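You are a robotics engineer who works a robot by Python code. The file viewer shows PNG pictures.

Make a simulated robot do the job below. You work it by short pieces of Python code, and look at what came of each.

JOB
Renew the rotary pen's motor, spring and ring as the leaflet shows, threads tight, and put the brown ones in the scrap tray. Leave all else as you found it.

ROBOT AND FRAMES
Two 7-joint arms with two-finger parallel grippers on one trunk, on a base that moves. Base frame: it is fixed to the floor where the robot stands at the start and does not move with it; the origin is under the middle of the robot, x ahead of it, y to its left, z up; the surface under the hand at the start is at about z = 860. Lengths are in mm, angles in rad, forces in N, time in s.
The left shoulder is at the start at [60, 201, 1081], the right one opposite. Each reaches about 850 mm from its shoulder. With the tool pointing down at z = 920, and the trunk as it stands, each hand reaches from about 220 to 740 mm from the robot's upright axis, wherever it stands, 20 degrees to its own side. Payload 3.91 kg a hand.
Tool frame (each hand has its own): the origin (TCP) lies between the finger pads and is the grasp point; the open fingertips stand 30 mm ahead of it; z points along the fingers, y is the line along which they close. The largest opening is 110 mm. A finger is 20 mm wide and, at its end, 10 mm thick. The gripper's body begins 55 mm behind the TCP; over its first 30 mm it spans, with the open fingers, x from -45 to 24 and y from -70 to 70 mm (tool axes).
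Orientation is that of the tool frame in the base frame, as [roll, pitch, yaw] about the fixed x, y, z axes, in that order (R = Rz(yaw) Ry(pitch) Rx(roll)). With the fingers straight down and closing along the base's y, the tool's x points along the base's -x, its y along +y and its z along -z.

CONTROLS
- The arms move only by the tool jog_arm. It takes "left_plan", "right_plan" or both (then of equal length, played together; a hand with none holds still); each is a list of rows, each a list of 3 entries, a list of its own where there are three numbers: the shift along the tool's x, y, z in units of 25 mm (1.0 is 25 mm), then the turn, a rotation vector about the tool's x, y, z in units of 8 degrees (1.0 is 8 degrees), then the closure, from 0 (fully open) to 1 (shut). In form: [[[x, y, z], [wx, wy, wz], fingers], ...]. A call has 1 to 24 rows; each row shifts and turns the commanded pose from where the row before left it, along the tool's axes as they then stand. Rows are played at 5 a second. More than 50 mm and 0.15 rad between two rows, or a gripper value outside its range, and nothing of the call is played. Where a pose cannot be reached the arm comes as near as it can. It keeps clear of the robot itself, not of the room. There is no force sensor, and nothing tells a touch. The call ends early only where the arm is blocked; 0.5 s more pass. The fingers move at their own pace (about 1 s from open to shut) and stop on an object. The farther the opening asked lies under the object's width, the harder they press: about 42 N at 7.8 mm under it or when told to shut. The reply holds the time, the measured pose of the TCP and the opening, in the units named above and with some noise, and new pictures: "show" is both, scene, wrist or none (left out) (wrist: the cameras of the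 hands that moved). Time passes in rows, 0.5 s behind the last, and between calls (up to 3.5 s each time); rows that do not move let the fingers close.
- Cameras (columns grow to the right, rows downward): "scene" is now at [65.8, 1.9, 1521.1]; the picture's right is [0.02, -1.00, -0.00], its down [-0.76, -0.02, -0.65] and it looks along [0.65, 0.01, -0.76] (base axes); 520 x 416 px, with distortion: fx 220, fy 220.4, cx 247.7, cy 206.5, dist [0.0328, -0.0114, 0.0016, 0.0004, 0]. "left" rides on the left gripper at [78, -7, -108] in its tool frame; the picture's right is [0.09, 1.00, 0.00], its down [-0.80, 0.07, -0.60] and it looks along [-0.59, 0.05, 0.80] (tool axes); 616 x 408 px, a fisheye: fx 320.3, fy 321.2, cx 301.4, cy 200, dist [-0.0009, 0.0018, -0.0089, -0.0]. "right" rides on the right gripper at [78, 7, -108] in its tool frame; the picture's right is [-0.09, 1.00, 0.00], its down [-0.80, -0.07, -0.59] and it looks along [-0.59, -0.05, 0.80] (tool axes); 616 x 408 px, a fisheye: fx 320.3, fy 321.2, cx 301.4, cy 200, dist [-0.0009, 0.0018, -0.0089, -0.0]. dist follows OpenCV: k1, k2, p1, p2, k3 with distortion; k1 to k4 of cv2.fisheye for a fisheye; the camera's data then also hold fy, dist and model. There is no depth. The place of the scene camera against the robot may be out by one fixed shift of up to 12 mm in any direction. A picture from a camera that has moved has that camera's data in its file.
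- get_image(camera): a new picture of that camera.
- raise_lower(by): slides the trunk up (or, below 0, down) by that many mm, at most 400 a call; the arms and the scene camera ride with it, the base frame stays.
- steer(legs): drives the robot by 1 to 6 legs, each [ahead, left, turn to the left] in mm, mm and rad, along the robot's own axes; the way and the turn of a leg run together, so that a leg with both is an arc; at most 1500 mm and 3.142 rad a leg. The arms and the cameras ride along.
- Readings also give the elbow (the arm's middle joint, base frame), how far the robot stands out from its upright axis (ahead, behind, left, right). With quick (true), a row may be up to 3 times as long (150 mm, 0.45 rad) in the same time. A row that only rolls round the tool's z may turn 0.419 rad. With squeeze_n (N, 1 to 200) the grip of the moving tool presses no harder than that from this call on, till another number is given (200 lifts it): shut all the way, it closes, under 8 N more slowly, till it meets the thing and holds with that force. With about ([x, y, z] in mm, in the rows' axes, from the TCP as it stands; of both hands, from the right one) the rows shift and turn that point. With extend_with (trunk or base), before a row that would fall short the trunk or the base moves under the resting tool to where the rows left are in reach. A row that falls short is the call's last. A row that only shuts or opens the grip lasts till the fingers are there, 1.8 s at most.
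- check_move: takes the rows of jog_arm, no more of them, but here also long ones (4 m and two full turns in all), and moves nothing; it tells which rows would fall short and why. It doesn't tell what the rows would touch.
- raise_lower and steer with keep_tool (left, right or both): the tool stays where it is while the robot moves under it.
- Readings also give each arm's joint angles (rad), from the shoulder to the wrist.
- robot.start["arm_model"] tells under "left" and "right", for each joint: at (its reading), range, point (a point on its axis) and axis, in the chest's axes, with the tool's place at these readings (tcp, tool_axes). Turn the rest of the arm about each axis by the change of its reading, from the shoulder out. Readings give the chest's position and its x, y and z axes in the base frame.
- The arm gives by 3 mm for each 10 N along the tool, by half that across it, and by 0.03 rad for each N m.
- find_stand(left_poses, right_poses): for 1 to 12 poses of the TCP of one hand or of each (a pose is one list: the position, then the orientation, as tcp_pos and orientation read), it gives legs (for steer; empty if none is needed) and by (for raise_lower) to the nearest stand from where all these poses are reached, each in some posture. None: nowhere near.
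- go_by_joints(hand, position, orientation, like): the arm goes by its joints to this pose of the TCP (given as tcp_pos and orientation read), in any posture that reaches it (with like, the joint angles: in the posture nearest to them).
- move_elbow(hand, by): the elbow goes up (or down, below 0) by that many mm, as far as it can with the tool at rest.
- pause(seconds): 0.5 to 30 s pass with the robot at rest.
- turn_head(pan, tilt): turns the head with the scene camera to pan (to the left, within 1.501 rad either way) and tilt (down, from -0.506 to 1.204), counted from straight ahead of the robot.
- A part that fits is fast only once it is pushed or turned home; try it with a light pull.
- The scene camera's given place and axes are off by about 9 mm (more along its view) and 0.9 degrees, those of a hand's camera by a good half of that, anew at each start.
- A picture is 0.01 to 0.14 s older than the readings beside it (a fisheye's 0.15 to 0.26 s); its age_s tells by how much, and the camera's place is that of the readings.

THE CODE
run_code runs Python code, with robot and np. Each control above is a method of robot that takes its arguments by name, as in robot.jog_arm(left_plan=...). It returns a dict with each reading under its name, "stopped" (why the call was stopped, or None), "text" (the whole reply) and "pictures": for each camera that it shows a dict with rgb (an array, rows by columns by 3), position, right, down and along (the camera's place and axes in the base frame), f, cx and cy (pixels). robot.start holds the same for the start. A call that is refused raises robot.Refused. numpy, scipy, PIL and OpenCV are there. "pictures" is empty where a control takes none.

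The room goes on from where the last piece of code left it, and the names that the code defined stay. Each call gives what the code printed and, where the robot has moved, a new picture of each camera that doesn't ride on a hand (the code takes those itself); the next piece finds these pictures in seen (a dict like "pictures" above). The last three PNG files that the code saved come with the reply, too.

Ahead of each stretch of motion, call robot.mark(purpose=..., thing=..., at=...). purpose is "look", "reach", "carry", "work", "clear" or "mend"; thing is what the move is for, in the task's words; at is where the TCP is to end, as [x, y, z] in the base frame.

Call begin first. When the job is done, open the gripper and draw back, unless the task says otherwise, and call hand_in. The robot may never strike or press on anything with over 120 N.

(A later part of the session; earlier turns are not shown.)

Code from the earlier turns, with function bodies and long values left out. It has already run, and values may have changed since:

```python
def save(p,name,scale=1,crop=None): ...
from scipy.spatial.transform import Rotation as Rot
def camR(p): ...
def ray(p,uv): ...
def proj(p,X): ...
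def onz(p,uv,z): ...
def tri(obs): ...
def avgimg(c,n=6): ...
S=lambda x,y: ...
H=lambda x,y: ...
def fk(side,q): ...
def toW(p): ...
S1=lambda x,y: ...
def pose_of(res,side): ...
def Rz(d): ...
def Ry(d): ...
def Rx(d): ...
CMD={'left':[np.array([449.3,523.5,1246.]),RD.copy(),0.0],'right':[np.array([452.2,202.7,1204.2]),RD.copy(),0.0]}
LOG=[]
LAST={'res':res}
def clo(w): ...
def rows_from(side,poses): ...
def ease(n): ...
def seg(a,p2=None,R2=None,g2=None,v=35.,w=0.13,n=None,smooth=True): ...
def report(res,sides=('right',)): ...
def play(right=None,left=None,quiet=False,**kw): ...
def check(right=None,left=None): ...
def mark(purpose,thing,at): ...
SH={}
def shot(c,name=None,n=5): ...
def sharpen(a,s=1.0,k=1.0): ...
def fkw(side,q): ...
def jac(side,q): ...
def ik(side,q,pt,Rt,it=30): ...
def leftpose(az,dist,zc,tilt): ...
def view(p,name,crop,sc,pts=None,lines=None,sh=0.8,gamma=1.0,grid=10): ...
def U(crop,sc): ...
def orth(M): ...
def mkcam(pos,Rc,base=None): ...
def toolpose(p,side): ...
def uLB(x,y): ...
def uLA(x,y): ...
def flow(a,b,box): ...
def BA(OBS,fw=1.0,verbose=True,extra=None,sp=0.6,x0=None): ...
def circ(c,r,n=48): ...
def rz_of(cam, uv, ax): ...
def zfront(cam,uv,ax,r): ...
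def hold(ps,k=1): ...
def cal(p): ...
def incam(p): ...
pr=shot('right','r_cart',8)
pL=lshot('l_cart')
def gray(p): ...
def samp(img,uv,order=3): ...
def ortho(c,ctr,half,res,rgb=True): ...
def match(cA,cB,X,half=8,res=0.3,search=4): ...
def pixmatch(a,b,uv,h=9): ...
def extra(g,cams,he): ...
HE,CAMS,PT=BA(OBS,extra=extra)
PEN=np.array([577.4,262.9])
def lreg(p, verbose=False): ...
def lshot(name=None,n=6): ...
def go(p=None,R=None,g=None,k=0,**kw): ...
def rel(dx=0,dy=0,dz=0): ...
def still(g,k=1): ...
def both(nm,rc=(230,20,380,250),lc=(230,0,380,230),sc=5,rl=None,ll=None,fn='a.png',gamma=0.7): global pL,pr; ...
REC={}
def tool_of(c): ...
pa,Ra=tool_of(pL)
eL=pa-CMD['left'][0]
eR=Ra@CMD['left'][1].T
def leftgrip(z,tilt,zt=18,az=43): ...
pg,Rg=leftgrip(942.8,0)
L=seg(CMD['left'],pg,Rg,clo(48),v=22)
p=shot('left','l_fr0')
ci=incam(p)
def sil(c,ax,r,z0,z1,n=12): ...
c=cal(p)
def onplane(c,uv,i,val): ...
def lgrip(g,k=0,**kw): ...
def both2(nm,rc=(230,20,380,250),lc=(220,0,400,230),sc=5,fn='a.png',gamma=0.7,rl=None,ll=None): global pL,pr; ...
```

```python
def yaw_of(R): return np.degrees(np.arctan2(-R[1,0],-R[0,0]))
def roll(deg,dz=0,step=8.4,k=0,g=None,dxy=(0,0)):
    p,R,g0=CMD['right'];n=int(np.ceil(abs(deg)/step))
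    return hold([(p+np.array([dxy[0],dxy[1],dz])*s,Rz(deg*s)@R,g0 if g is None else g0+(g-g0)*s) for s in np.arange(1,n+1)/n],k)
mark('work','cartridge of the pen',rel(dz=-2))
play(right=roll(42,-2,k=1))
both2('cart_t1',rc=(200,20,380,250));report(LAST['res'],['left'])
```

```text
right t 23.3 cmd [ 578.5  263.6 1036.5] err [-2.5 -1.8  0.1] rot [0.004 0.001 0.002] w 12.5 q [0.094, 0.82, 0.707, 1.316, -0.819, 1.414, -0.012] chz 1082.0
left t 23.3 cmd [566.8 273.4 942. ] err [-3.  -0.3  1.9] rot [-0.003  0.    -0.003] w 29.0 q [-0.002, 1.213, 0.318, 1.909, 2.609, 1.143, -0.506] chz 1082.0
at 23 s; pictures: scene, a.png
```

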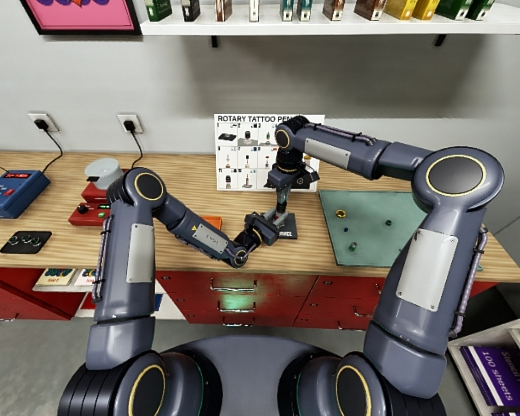

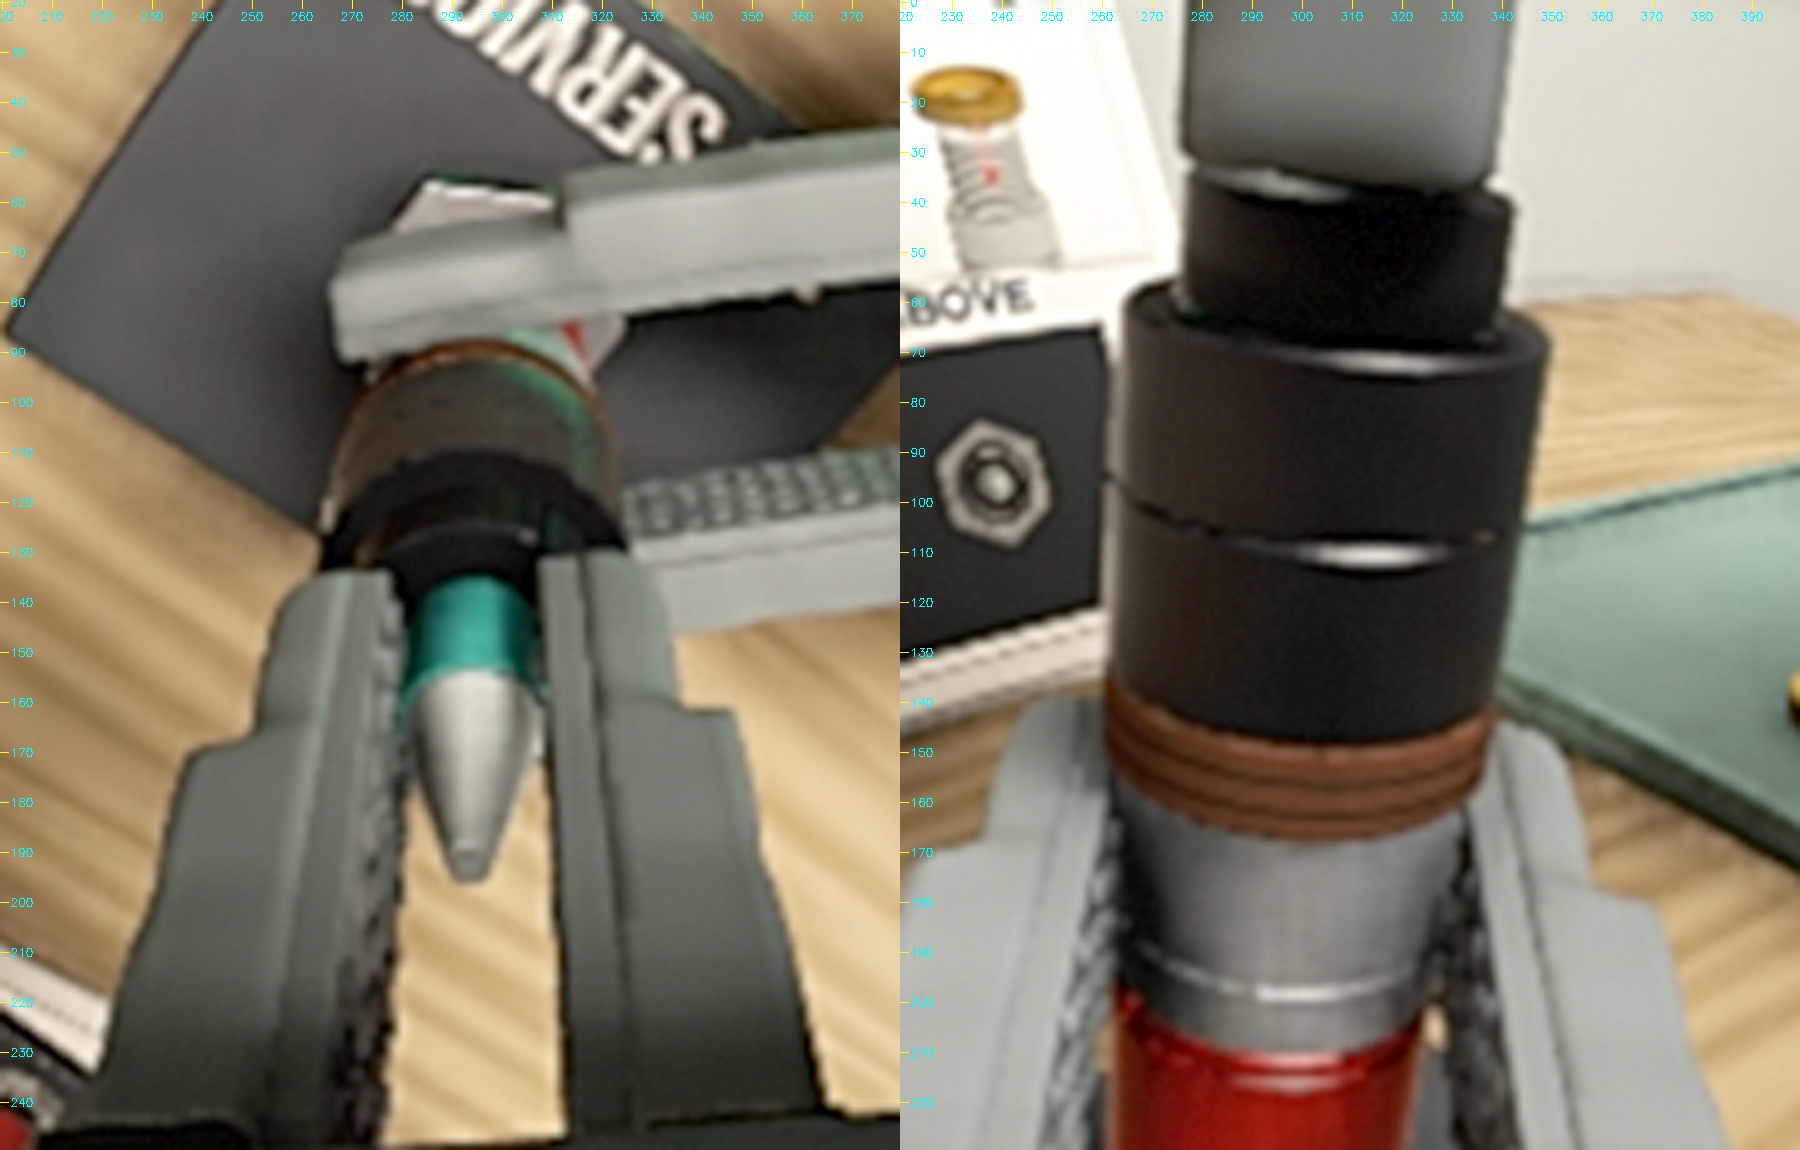

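```python
play(right=roll(58,0.5,k=1))
both2('cart_t2',rc=(200,20,380,250));report(LAST['res'],['left'])
```

```text
right t 25.1 cmd [ 578.5  263.6 1037. ] err [-2.  -1.8  0. ] rot [0.001 0.004 0.001] w 12.5 q [0.162, 0.878, 0.859, 1.307, -0.923, 1.485, -0.974] chz 1081.7
left t 25.1 cmd [566.8 273.4 942. ] err [-2.6 -0.4  1.9] rot [-0.002  0.005 -0.003] w 29.0 q [-0.002, 1.21, 0.319, 1.909, 2.613, 1.138, -0.504] chz 1081.7
at 25 s; pictures: scene, a.png
```

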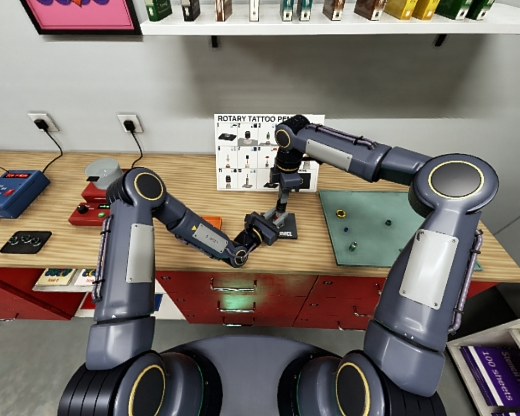

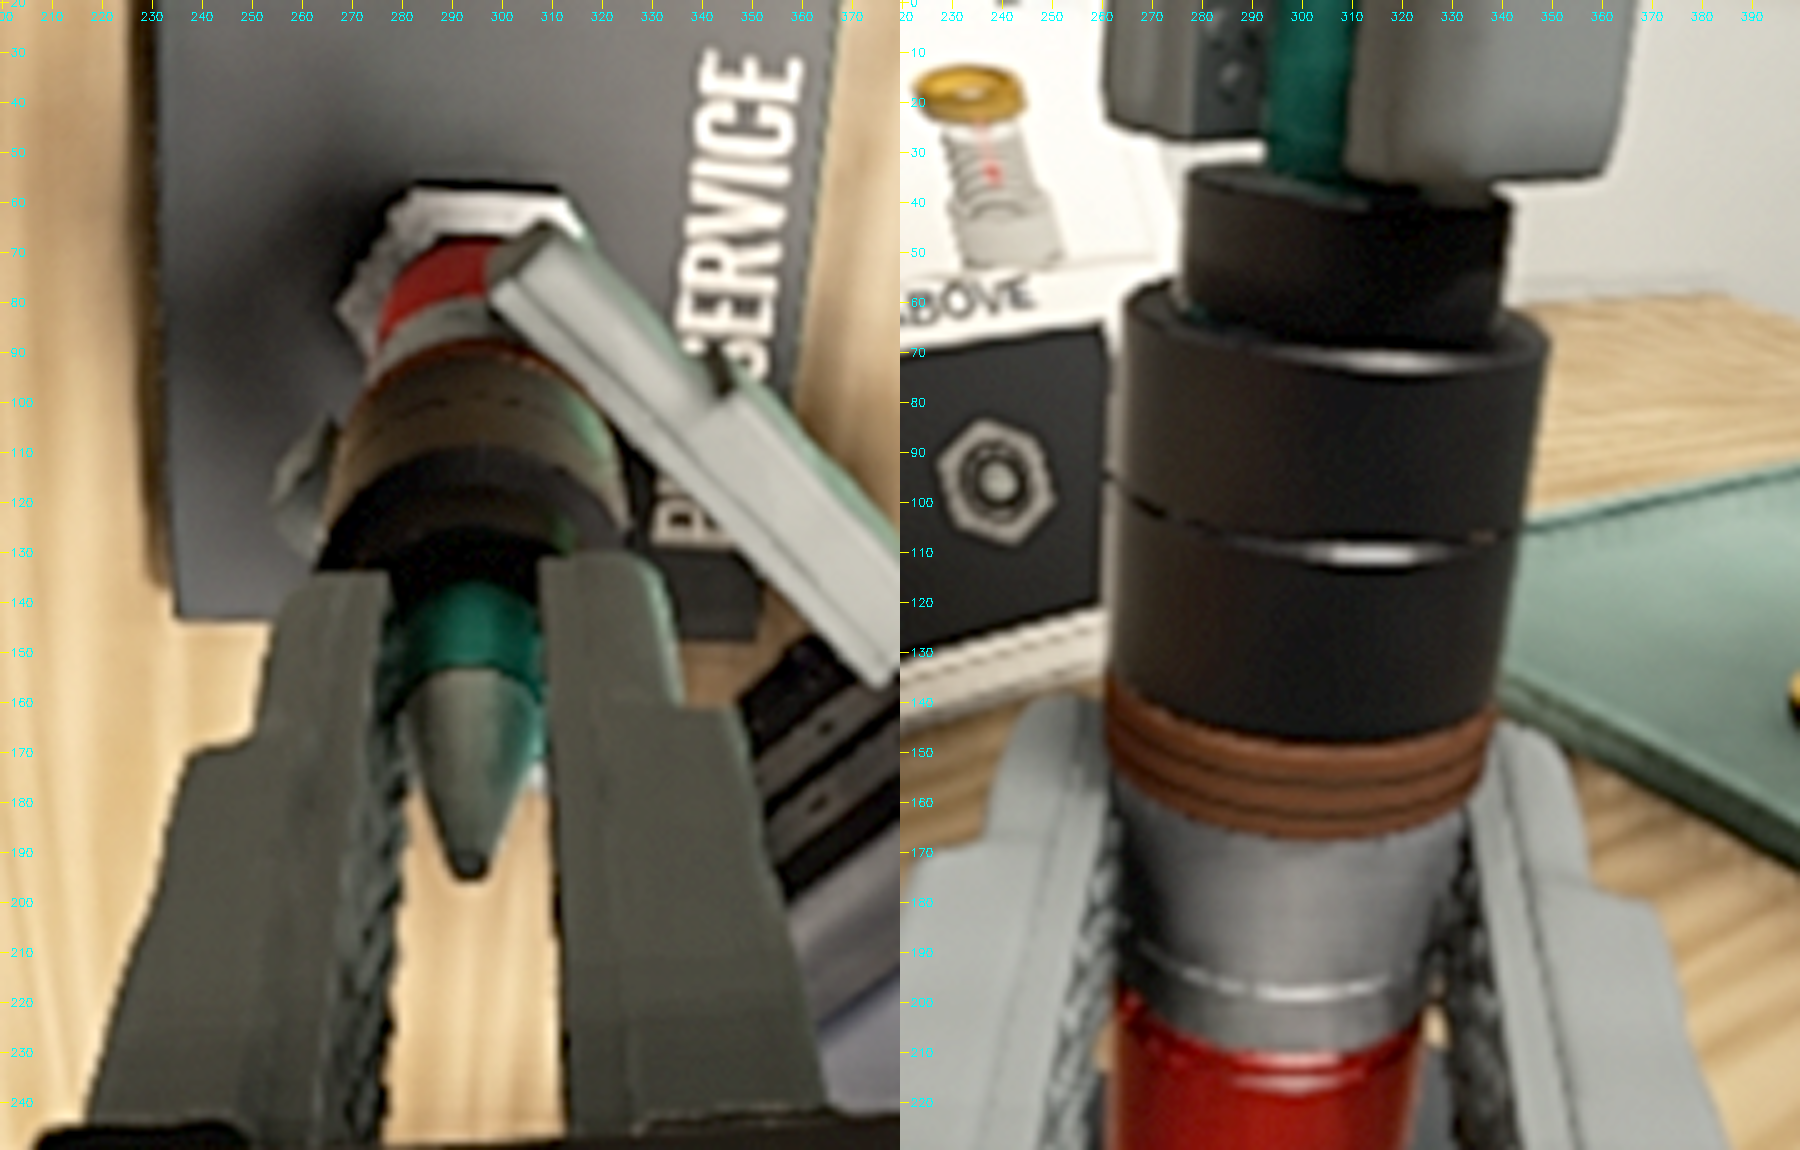

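```python
mark('work','cartridge of the pen',rel(dz=7))
go(rel(dz=7),n=3,k=1)
both2('cart_p3',rc=(200,20,380,250));report(LAST['res'],['left'])
```

```text
right t 26.1 cmd [ 578.5  263.6 1044. ] err [-1.3  0.  -2.9] rot [ 0.001  0.002 -0.001] w 12.5 q [0.159, 0.871, 0.859, 1.304, -0.918, 1.492, -0.974] chz 1081.7
left t 26.1 cmd [566.8 273.4 942. ] err [-1.6  1.1  6.4] rot [-0.007 -0.004  0.001] w 29.0 q [-0.002, 1.206, 0.321, 1.911, 2.608, 1.145, -0.506] chz 1081.7
at 26 s; pictures: scene, a.png
```

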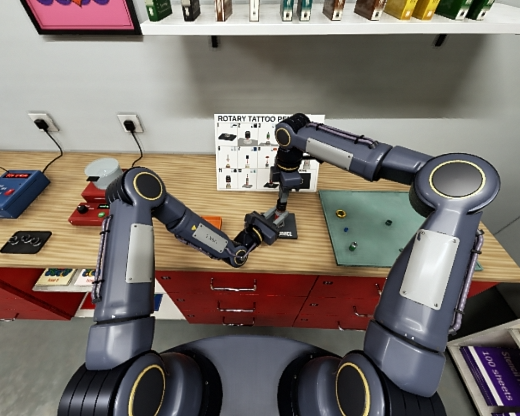

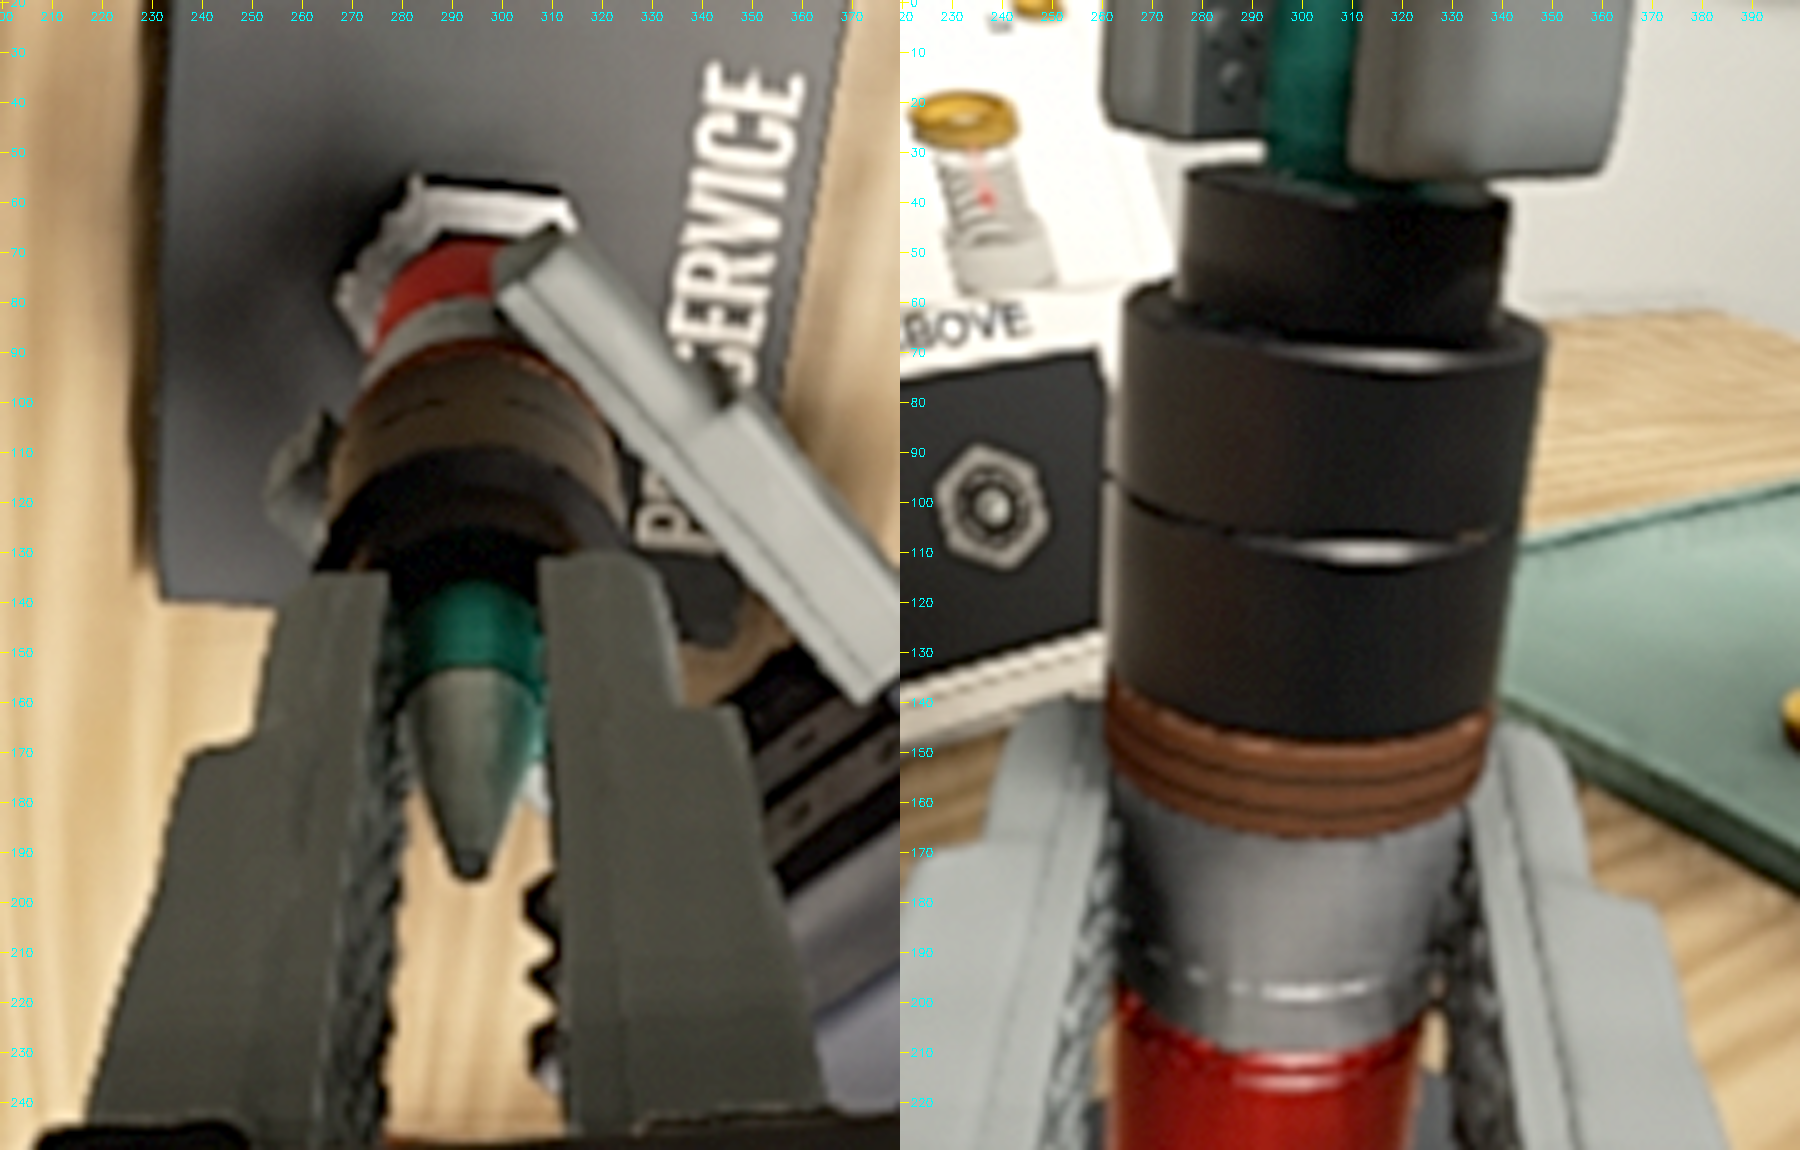

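```python
ims=[view(SH['l_'+k],None,(255,5,370,75),7,gamma=0.5,grid=5) for k in('cart_p2','cart_t1','cart_t2','cart_p3')]
save(np.vstack([np.hstack(ims[:2]),np.hstack(ims[2:])]),'a.png')
ims=[view(SH['r_'+k],None,(260,80,330,165),7,gamma=0.5,grid=5) for k in('cart_g','cart_p2','cart_t1','cart_p3')]
save(np.hstack(ims),'b.png')
lb=SH['leafB']['rgb'][::-1,::-1].copy()
save(np.hstack([view(lb,None,(190,285,260,370),12,grid=0,sh=1.5),view(lb,None,(140,285,190,370),12,grid=0,sh=1.5,gamma=0.6)]),'c.png')
```

```text
at 26 s; pictures: a.png, b.png, c.png
```

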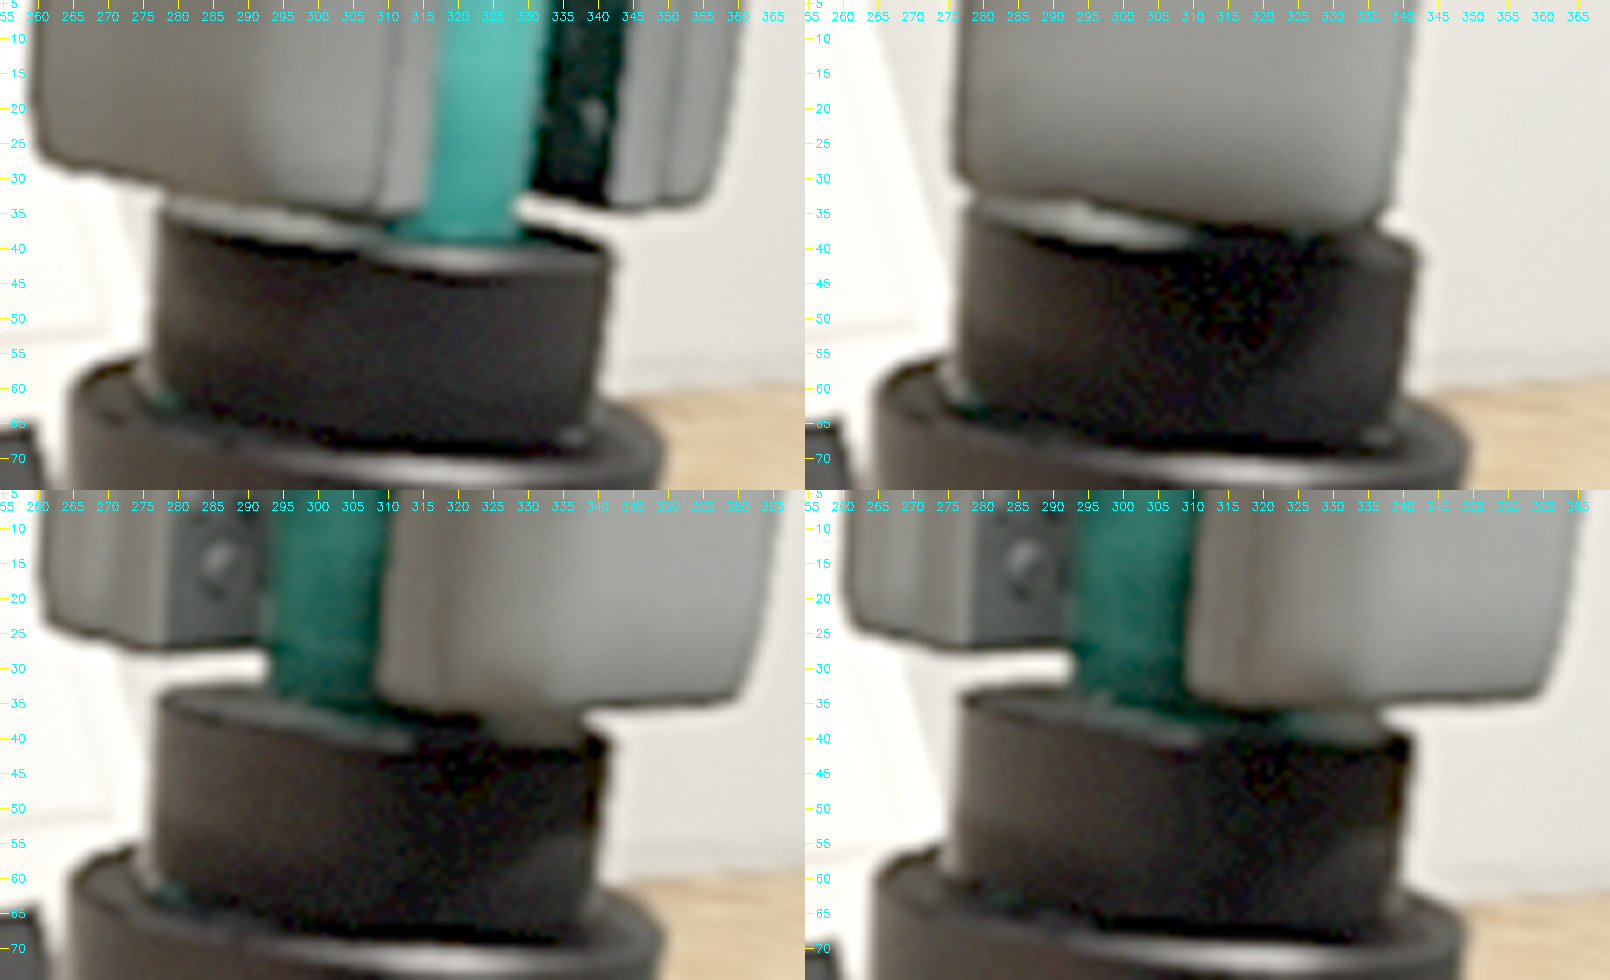

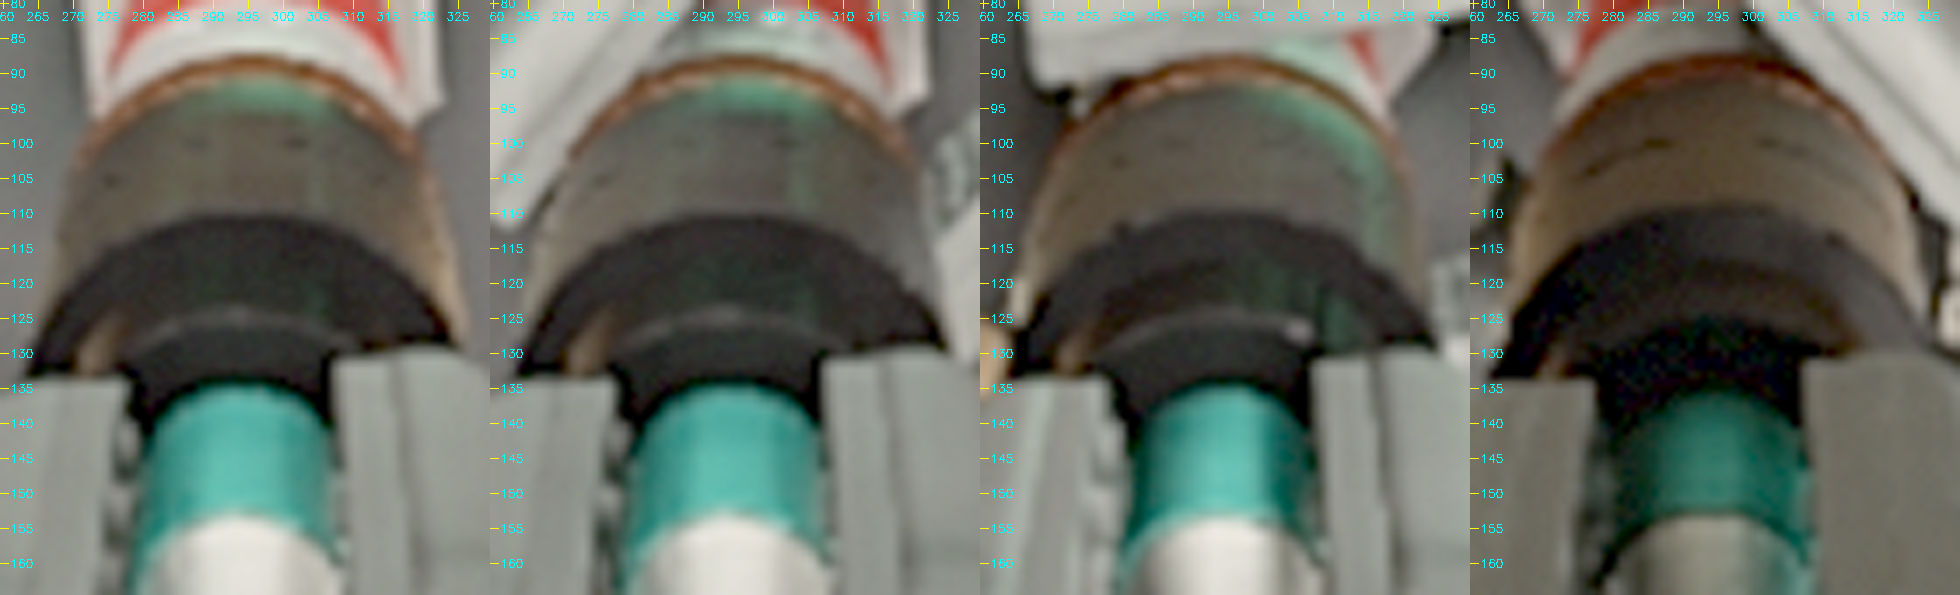

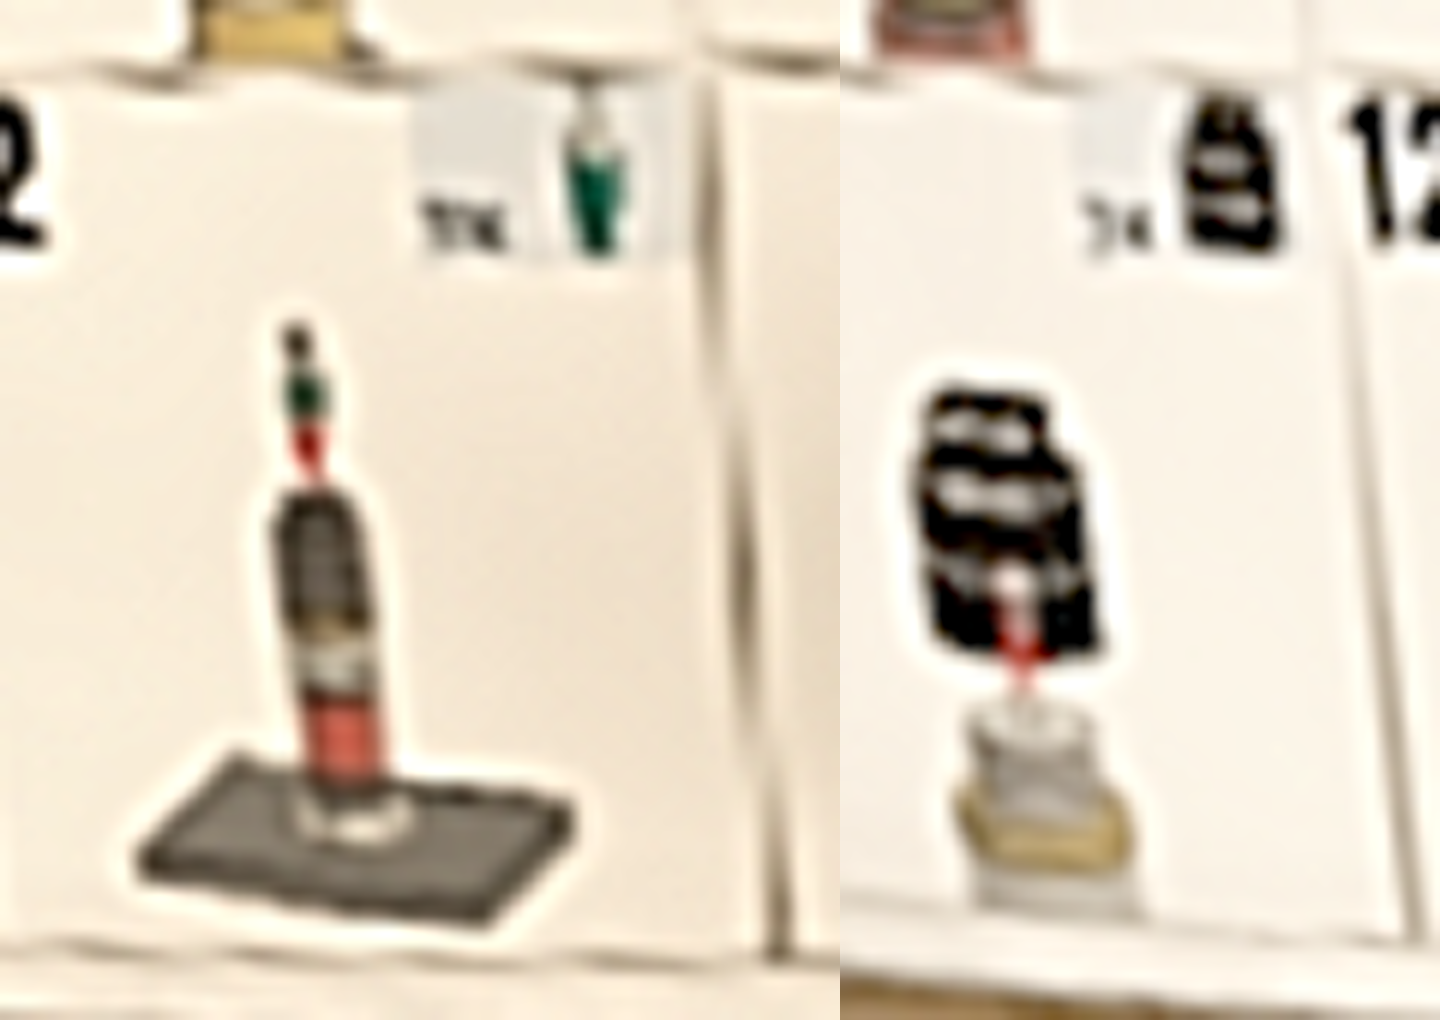

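```python
LHOLD=[CMD['left'][0].copy(),CMD['left'][1].copy()]
mark('work','cartridge of the pen',rel(dz=2.5))
play(right=hold(seg(CMD['right'],rel(dz=2.5),n=3),1),left=seg(CMD['left'],CMD['left'][0]+[0,0,-3.5],n=3),squeeze_n=40)
both2('cart_p4',rc=(200,20,380,250))
```

```text
right t 27.1 cmd [ 578.5  263.6 1046.5] err [-0.9  0.2 -5.3] rot [0.    0.004 0.001] w 11.9 q [0.159, 0.873, 0.857, 1.3, -0.918, 1.494, -0.977] chz 1081.7
left t 27.1 cmd [566.8 273.4 938.5] err [-1.4  1.2  9.7] rot [-0.014 -0.011 -0.002] w 29.0 q [0.002, 1.211, 0.321, 1.908, 2.599, 1.154, -0.504] chz 1081.7
at 27 s; pictures: scene, a.png
```

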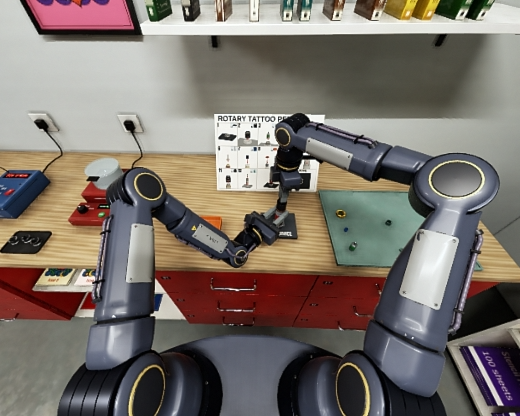

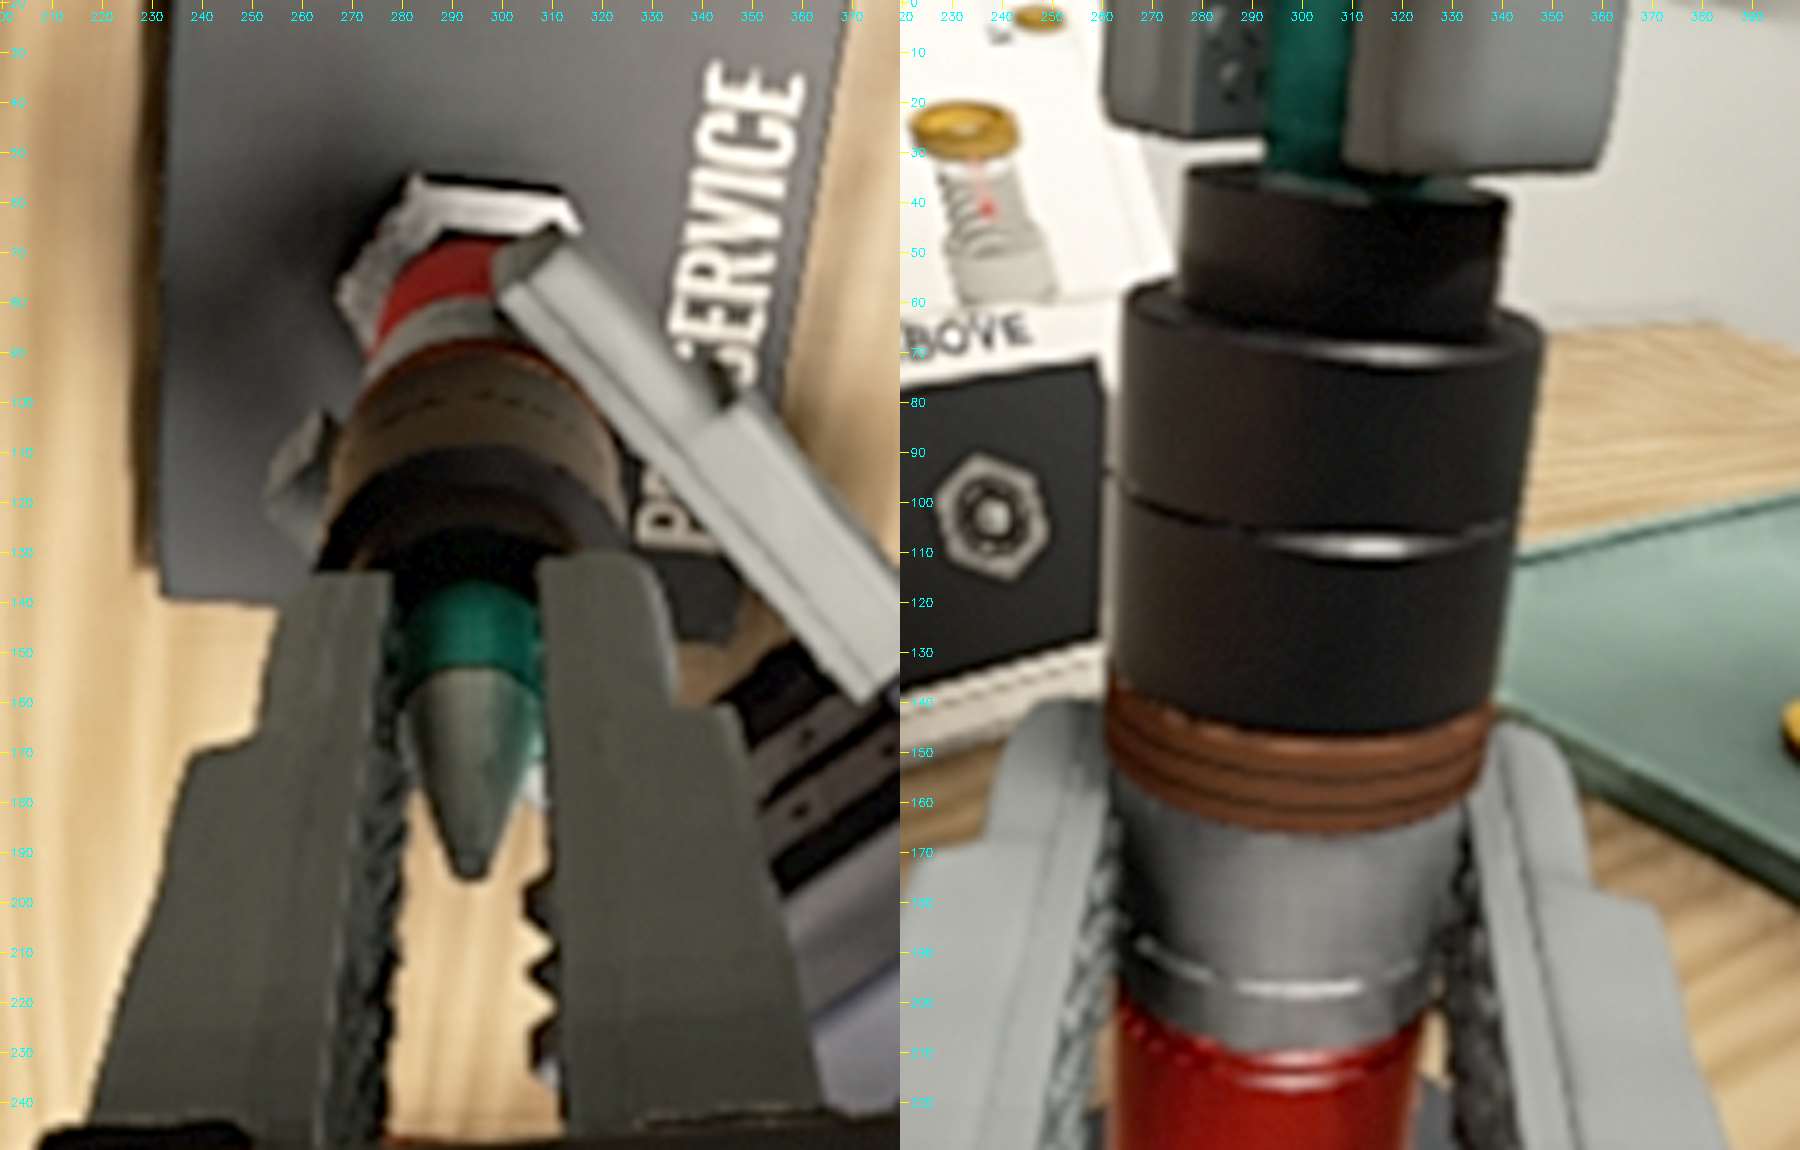

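```python
def edge(p,a,b,ch=None,n=60,sign=0,wid=0):
    # strongest edge between pixel a and b, sub-pixel
    a=np.array(a,float);b=np.array(b,float);t=np.linspace(0,1,n)[:,None];u=(b-a)/np.linalg.norm(b-a);nn=np.array([-u[1],u[0]])
    img=p['rgb'].astype(np.float32)
    v=np.mean([samp(img,a+t*(b-a)+o*nn) for o in np.arange(-wid,wid+.1,0.5)],0)
    d=np.gradient(v,axis=0)
    if ch is None: g=np.linalg.norm(d,axis=1) if sign==0 else np.maximum(sign*d.mean(1),0)
    else: g=d@np.array(ch,float);g=np.abs(g) if sign==0 else np.maximum(sign*g,0)
    i=g.argmax();m=g>0.5*g[i];lo=i
    while lo>0 and m[lo-1]:lo-=1
    hi=i
    while hi<n-1 and m[hi+1]:hi+=1
    w=g[lo:hi+1]-0.5*g[i];s_=(t[lo:hi+1,0]*w).sum()/w.sum();return a+s_*(b-a)
for k in('cart_g','cart_p1','cart_p2','cart_t1','cart_t2','cart_p3','cart_p4'):
    p=SH['r_'+k];print(k,'shoulder',edge(p,(294,105),(294,114),wid=4)[1].round(2),'ring',edge(p,(295,83),(295,90),wid=3,ch=(1,0,-1),sign=1)[1].round(2),'teal/white',edge(p,(293,149),(293,158),wid=2)[1].round(2),'tip',edge(p,(293.5,193),(293.5,200),wid=1)[1].round(2))
ci=incam(SH['l_cart_p2'])
# left tool frame: x up, pen axis at y=0,z=18
def hit(c,uv,n,d):
    r_=ray(c,uv);o=c['position']-[0,0,18];return c['position']+r_*(d-o@n)/(r_@n)
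for k,yaw,xs in(('cart_p2',0,(331,335,339)),('cart_t2',100,(281,285,290)),('cart_p3',100,(281,285,290)),('cart_p4',100,(281,285,290))):
    p=SH['l_'+k];ny=LHOLD[1].T@(Rz(yaw)@np.array([0,1.,0]));ny*=np.sign(ny[2])
    out=[]
    for x in xs:
        uv=edge(p,(x,27 if yaw==0 else 23),(x,35 if yaw==0 else 30.5),sign=1);out.append(hit(ci,uv,ny,7.2)[0])
    uv=edge(p,(285,30),(285,37),sign=-1) if yaw else edge(p,(335,34.8),(335,40),sign=-1)
    d=ray(ci,uv);o=ci['position'][1:]-[0,18];A=d[1:]@d[1:];B=2*o@d[1:];C=o@o-144;s_=(-B+np.sqrt(B*B-4*A*C))/2/A
    print(k,np.round(out,2),'nose',(ci['position']+s_*d)[0].round(2))
for e in LOG[3:]:
    r_=e['res'];print(r_['time'],np.array(r_['chest position']),[ (fkw(sd,r_[sd+'_joint angles'])[0]-e['cmd'][sd][0]).round(1) for sd in('right','left')])
```

```text
cart_g shoulder 110.01 ring 87.21 teal/white 153.63 tip 195.84
cart_p1 shoulder 109.95 ring 87.2 teal/white 153.5 tip 195.95
cart_p2 shoulder 110.0 ring 87.14 teal/white 153.5 tip 195.9
cart_t1 shoulder 109.36 ring 87.32 teal/white 153.79 tip 196.27
cart_t2 shoulder 108.56 ring 87.29 teal/white 153.68 tip 196.09
cart_p3 shoulder 108.51 ring 87.15 teal/white 153.61 tip 196.09
cart_p4 shoulder 108.6 ring 87.21 teal/white 153.61 tip 196.13
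cart_p2 [62.38 62.37 62.4 ] nose 60.34
cart_t2 [62.8  62.83 62.75] nose 60.53
cart_p3 [62.87 62.84 62.75] nose 60.59
cart_p4 [62.93 62.88 62.83] nose 60.61
14.7 [ 153.7  327.6 1080.4] [array([-4.3, -2.2,  4. ]), array([-4.2, -0.4,  4.1])]
16.6 [ 153.8  327.6 1080.4] [array([-3.9, -2.4,  4.2]), array([-4.2, -0.4,  4.1])]
17.9 [ 152.9  328.3 1080.4] [array([-4.7, -2.4,  3.6]), array([-4.4, -0.7,  5.6])]
19.7 [ 152.9  328.1 1080.4] [array([-4.7, -1.9,  4.8]), array([-4.1, -0.4,  4.2])]
20.7 [ 152.9  328.1 1080.4] [array([-4.5, -2.1,  4.8]), array([-4.2, -1. ,  4.1])]
21.7 [ 152.9  328.2 1080.4] [array([-4.5, -2.7,  2. ]), array([-4.1, -1.1,  6.4])]
23.3 [ 155.2  328.4 1082. ] [array([-4.8, -2.3,  2.4]), array([-4.9, -1.5,  3.5])]
25.1 [ 155.3  328.4 1081.7] [array([-4.4, -1.5,  2.2]), array([-4.2, -1.2,  3.9])]
26.1 [ 155.2  328.5 1081.7] [array([-5. , -1.9, -0.8]), array([-4.3, -1.3,  7.7])]
27.1 [ 155.1  328.5 1081.7] [array([-4.3, -2.8, -3.8]), array([-3.8, -0.6, 11.3])]
at 27 s; pictures: none, as the robot has not moved
```

```python
mark('work','cartridge of the pen',rel(dz=-8))
ps=seg(CMD['right'],rel(dz=-8),n=2);c0=CMD['right'];CMD['right']=list(ps[-1]);ps+=roll(80,k=1);CMD['right']=c0
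play(right=ps,left=seg(CMD['left'],LHOLD[0],n=2))
both2('cart_t3',rc=(200,20,380,250))
ims=[view(SH['l_'+k],None,(255,5,370,75),7,gamma=0.5,grid=5) for k in('cart_p2','cart_t3')]
save(np.hstack(ims),'b.png')
```

```text
right t 30.0 cmd [ 578.5  263.6 1038.5] err [ 0.5 -0.6 -0.5] rot [0.007 0.006 0.003] w 11.9 q [0.241, 0.962, 1.052, 1.304, -1.061, 1.581, -2.314] chz 1080.6
left t 30.0 cmd [566.8 273.4 942. ] err [-1.   1.3  1.9] rot [-0.008  0.002 -0.004] w 29.0 q [0.0, 1.21, 0.319, 1.908, 2.608, 1.141, -0.501] chz 1080.6
at 30 s; pictures: scene, a.png, b.png
```

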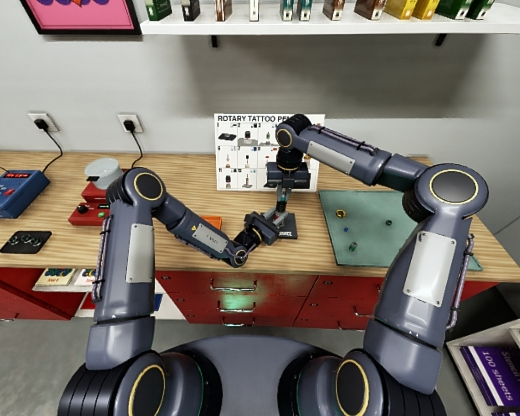

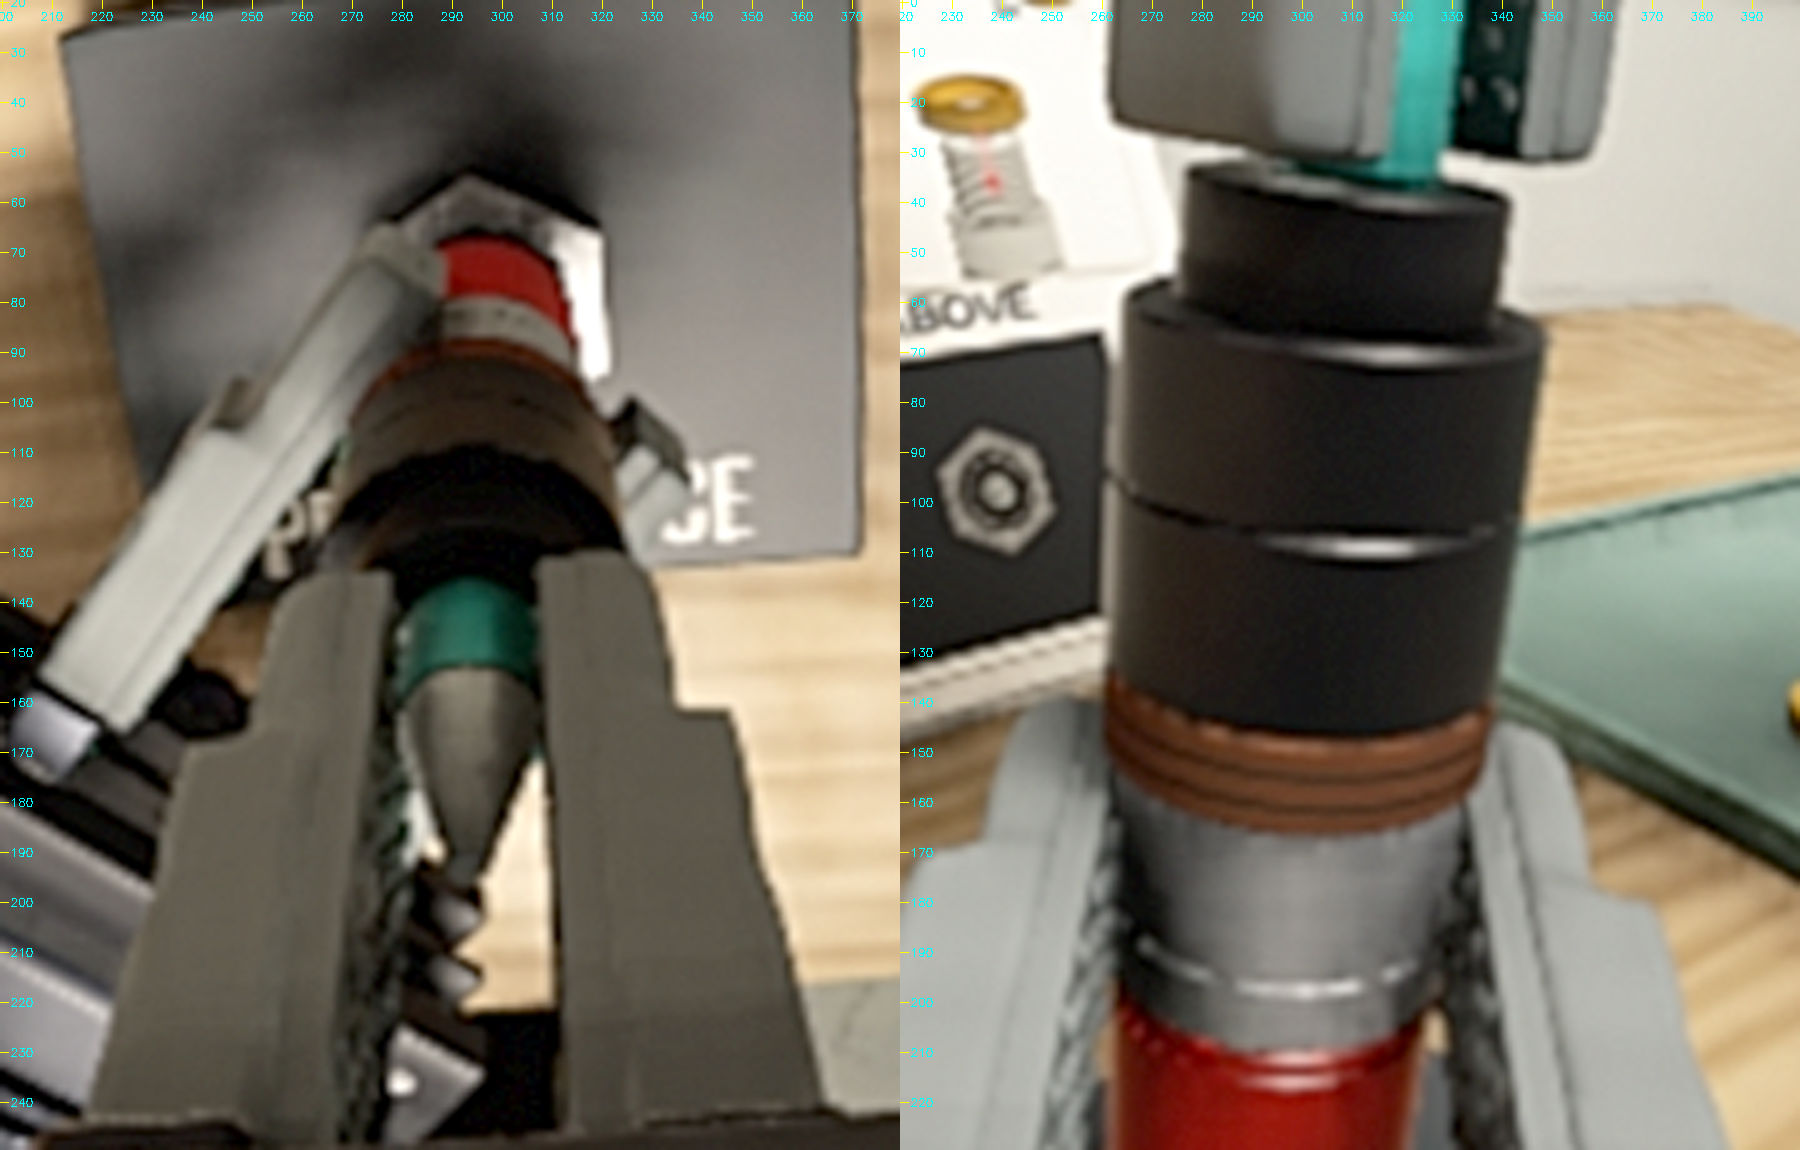

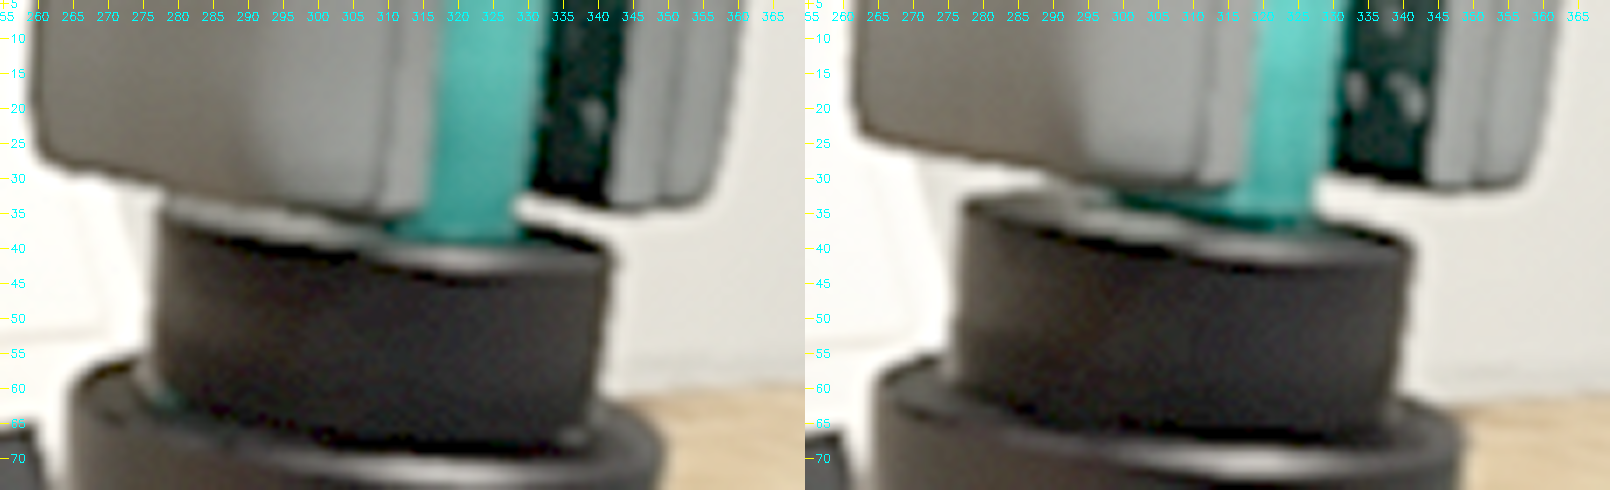

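```python
play(right=roll(35,0,k=1))
both2('cart_t4',rc=(200,20,380,250));report(LAST['res'],['left'])
for k in('cart_p2','cart_t3','cart_t4'):
    p=SH['r_'+k];print(k,'shoulder',edge(p,(294,105),(294,114),wid=4)[1].round(2),'ring',edge(p,(295,83),(295,90),wid=3,ch=(1,0,-1),sign=1)[1].round(2),'teal/white',edge(p,(293,149),(293,158),wid=2)[1].round(2))
```

```text
right t 31.3 cmd [ 578.5  263.6 1038.5] err [ 0.4 -0.3  2. ] rot [ 0.001  0.003 -0.001] w 11.9 q [0.257, 0.995, 1.124, 1.299, -1.114, 1.628, -2.901] chz 1080.1
left t 31.3 cmd [566.8 273.4 942. ] err [-0.9  1.1  0.5] rot [-0.006  0.006 -0.003] w 29.0 q [0.002, 1.211, 0.319, 1.908, 2.608, 1.14, -0.501] chz 1080.1
cart_p2 shoulder 110.0 ring 87.14 teal/white 153.5
cart_t3 shoulder 107.99 ring 87.18 teal/white 153.61
cart_t4 shoulder 106.73 ring 85.38 teal/white 153.62
at 31 s; pictures: scene, a.png
```

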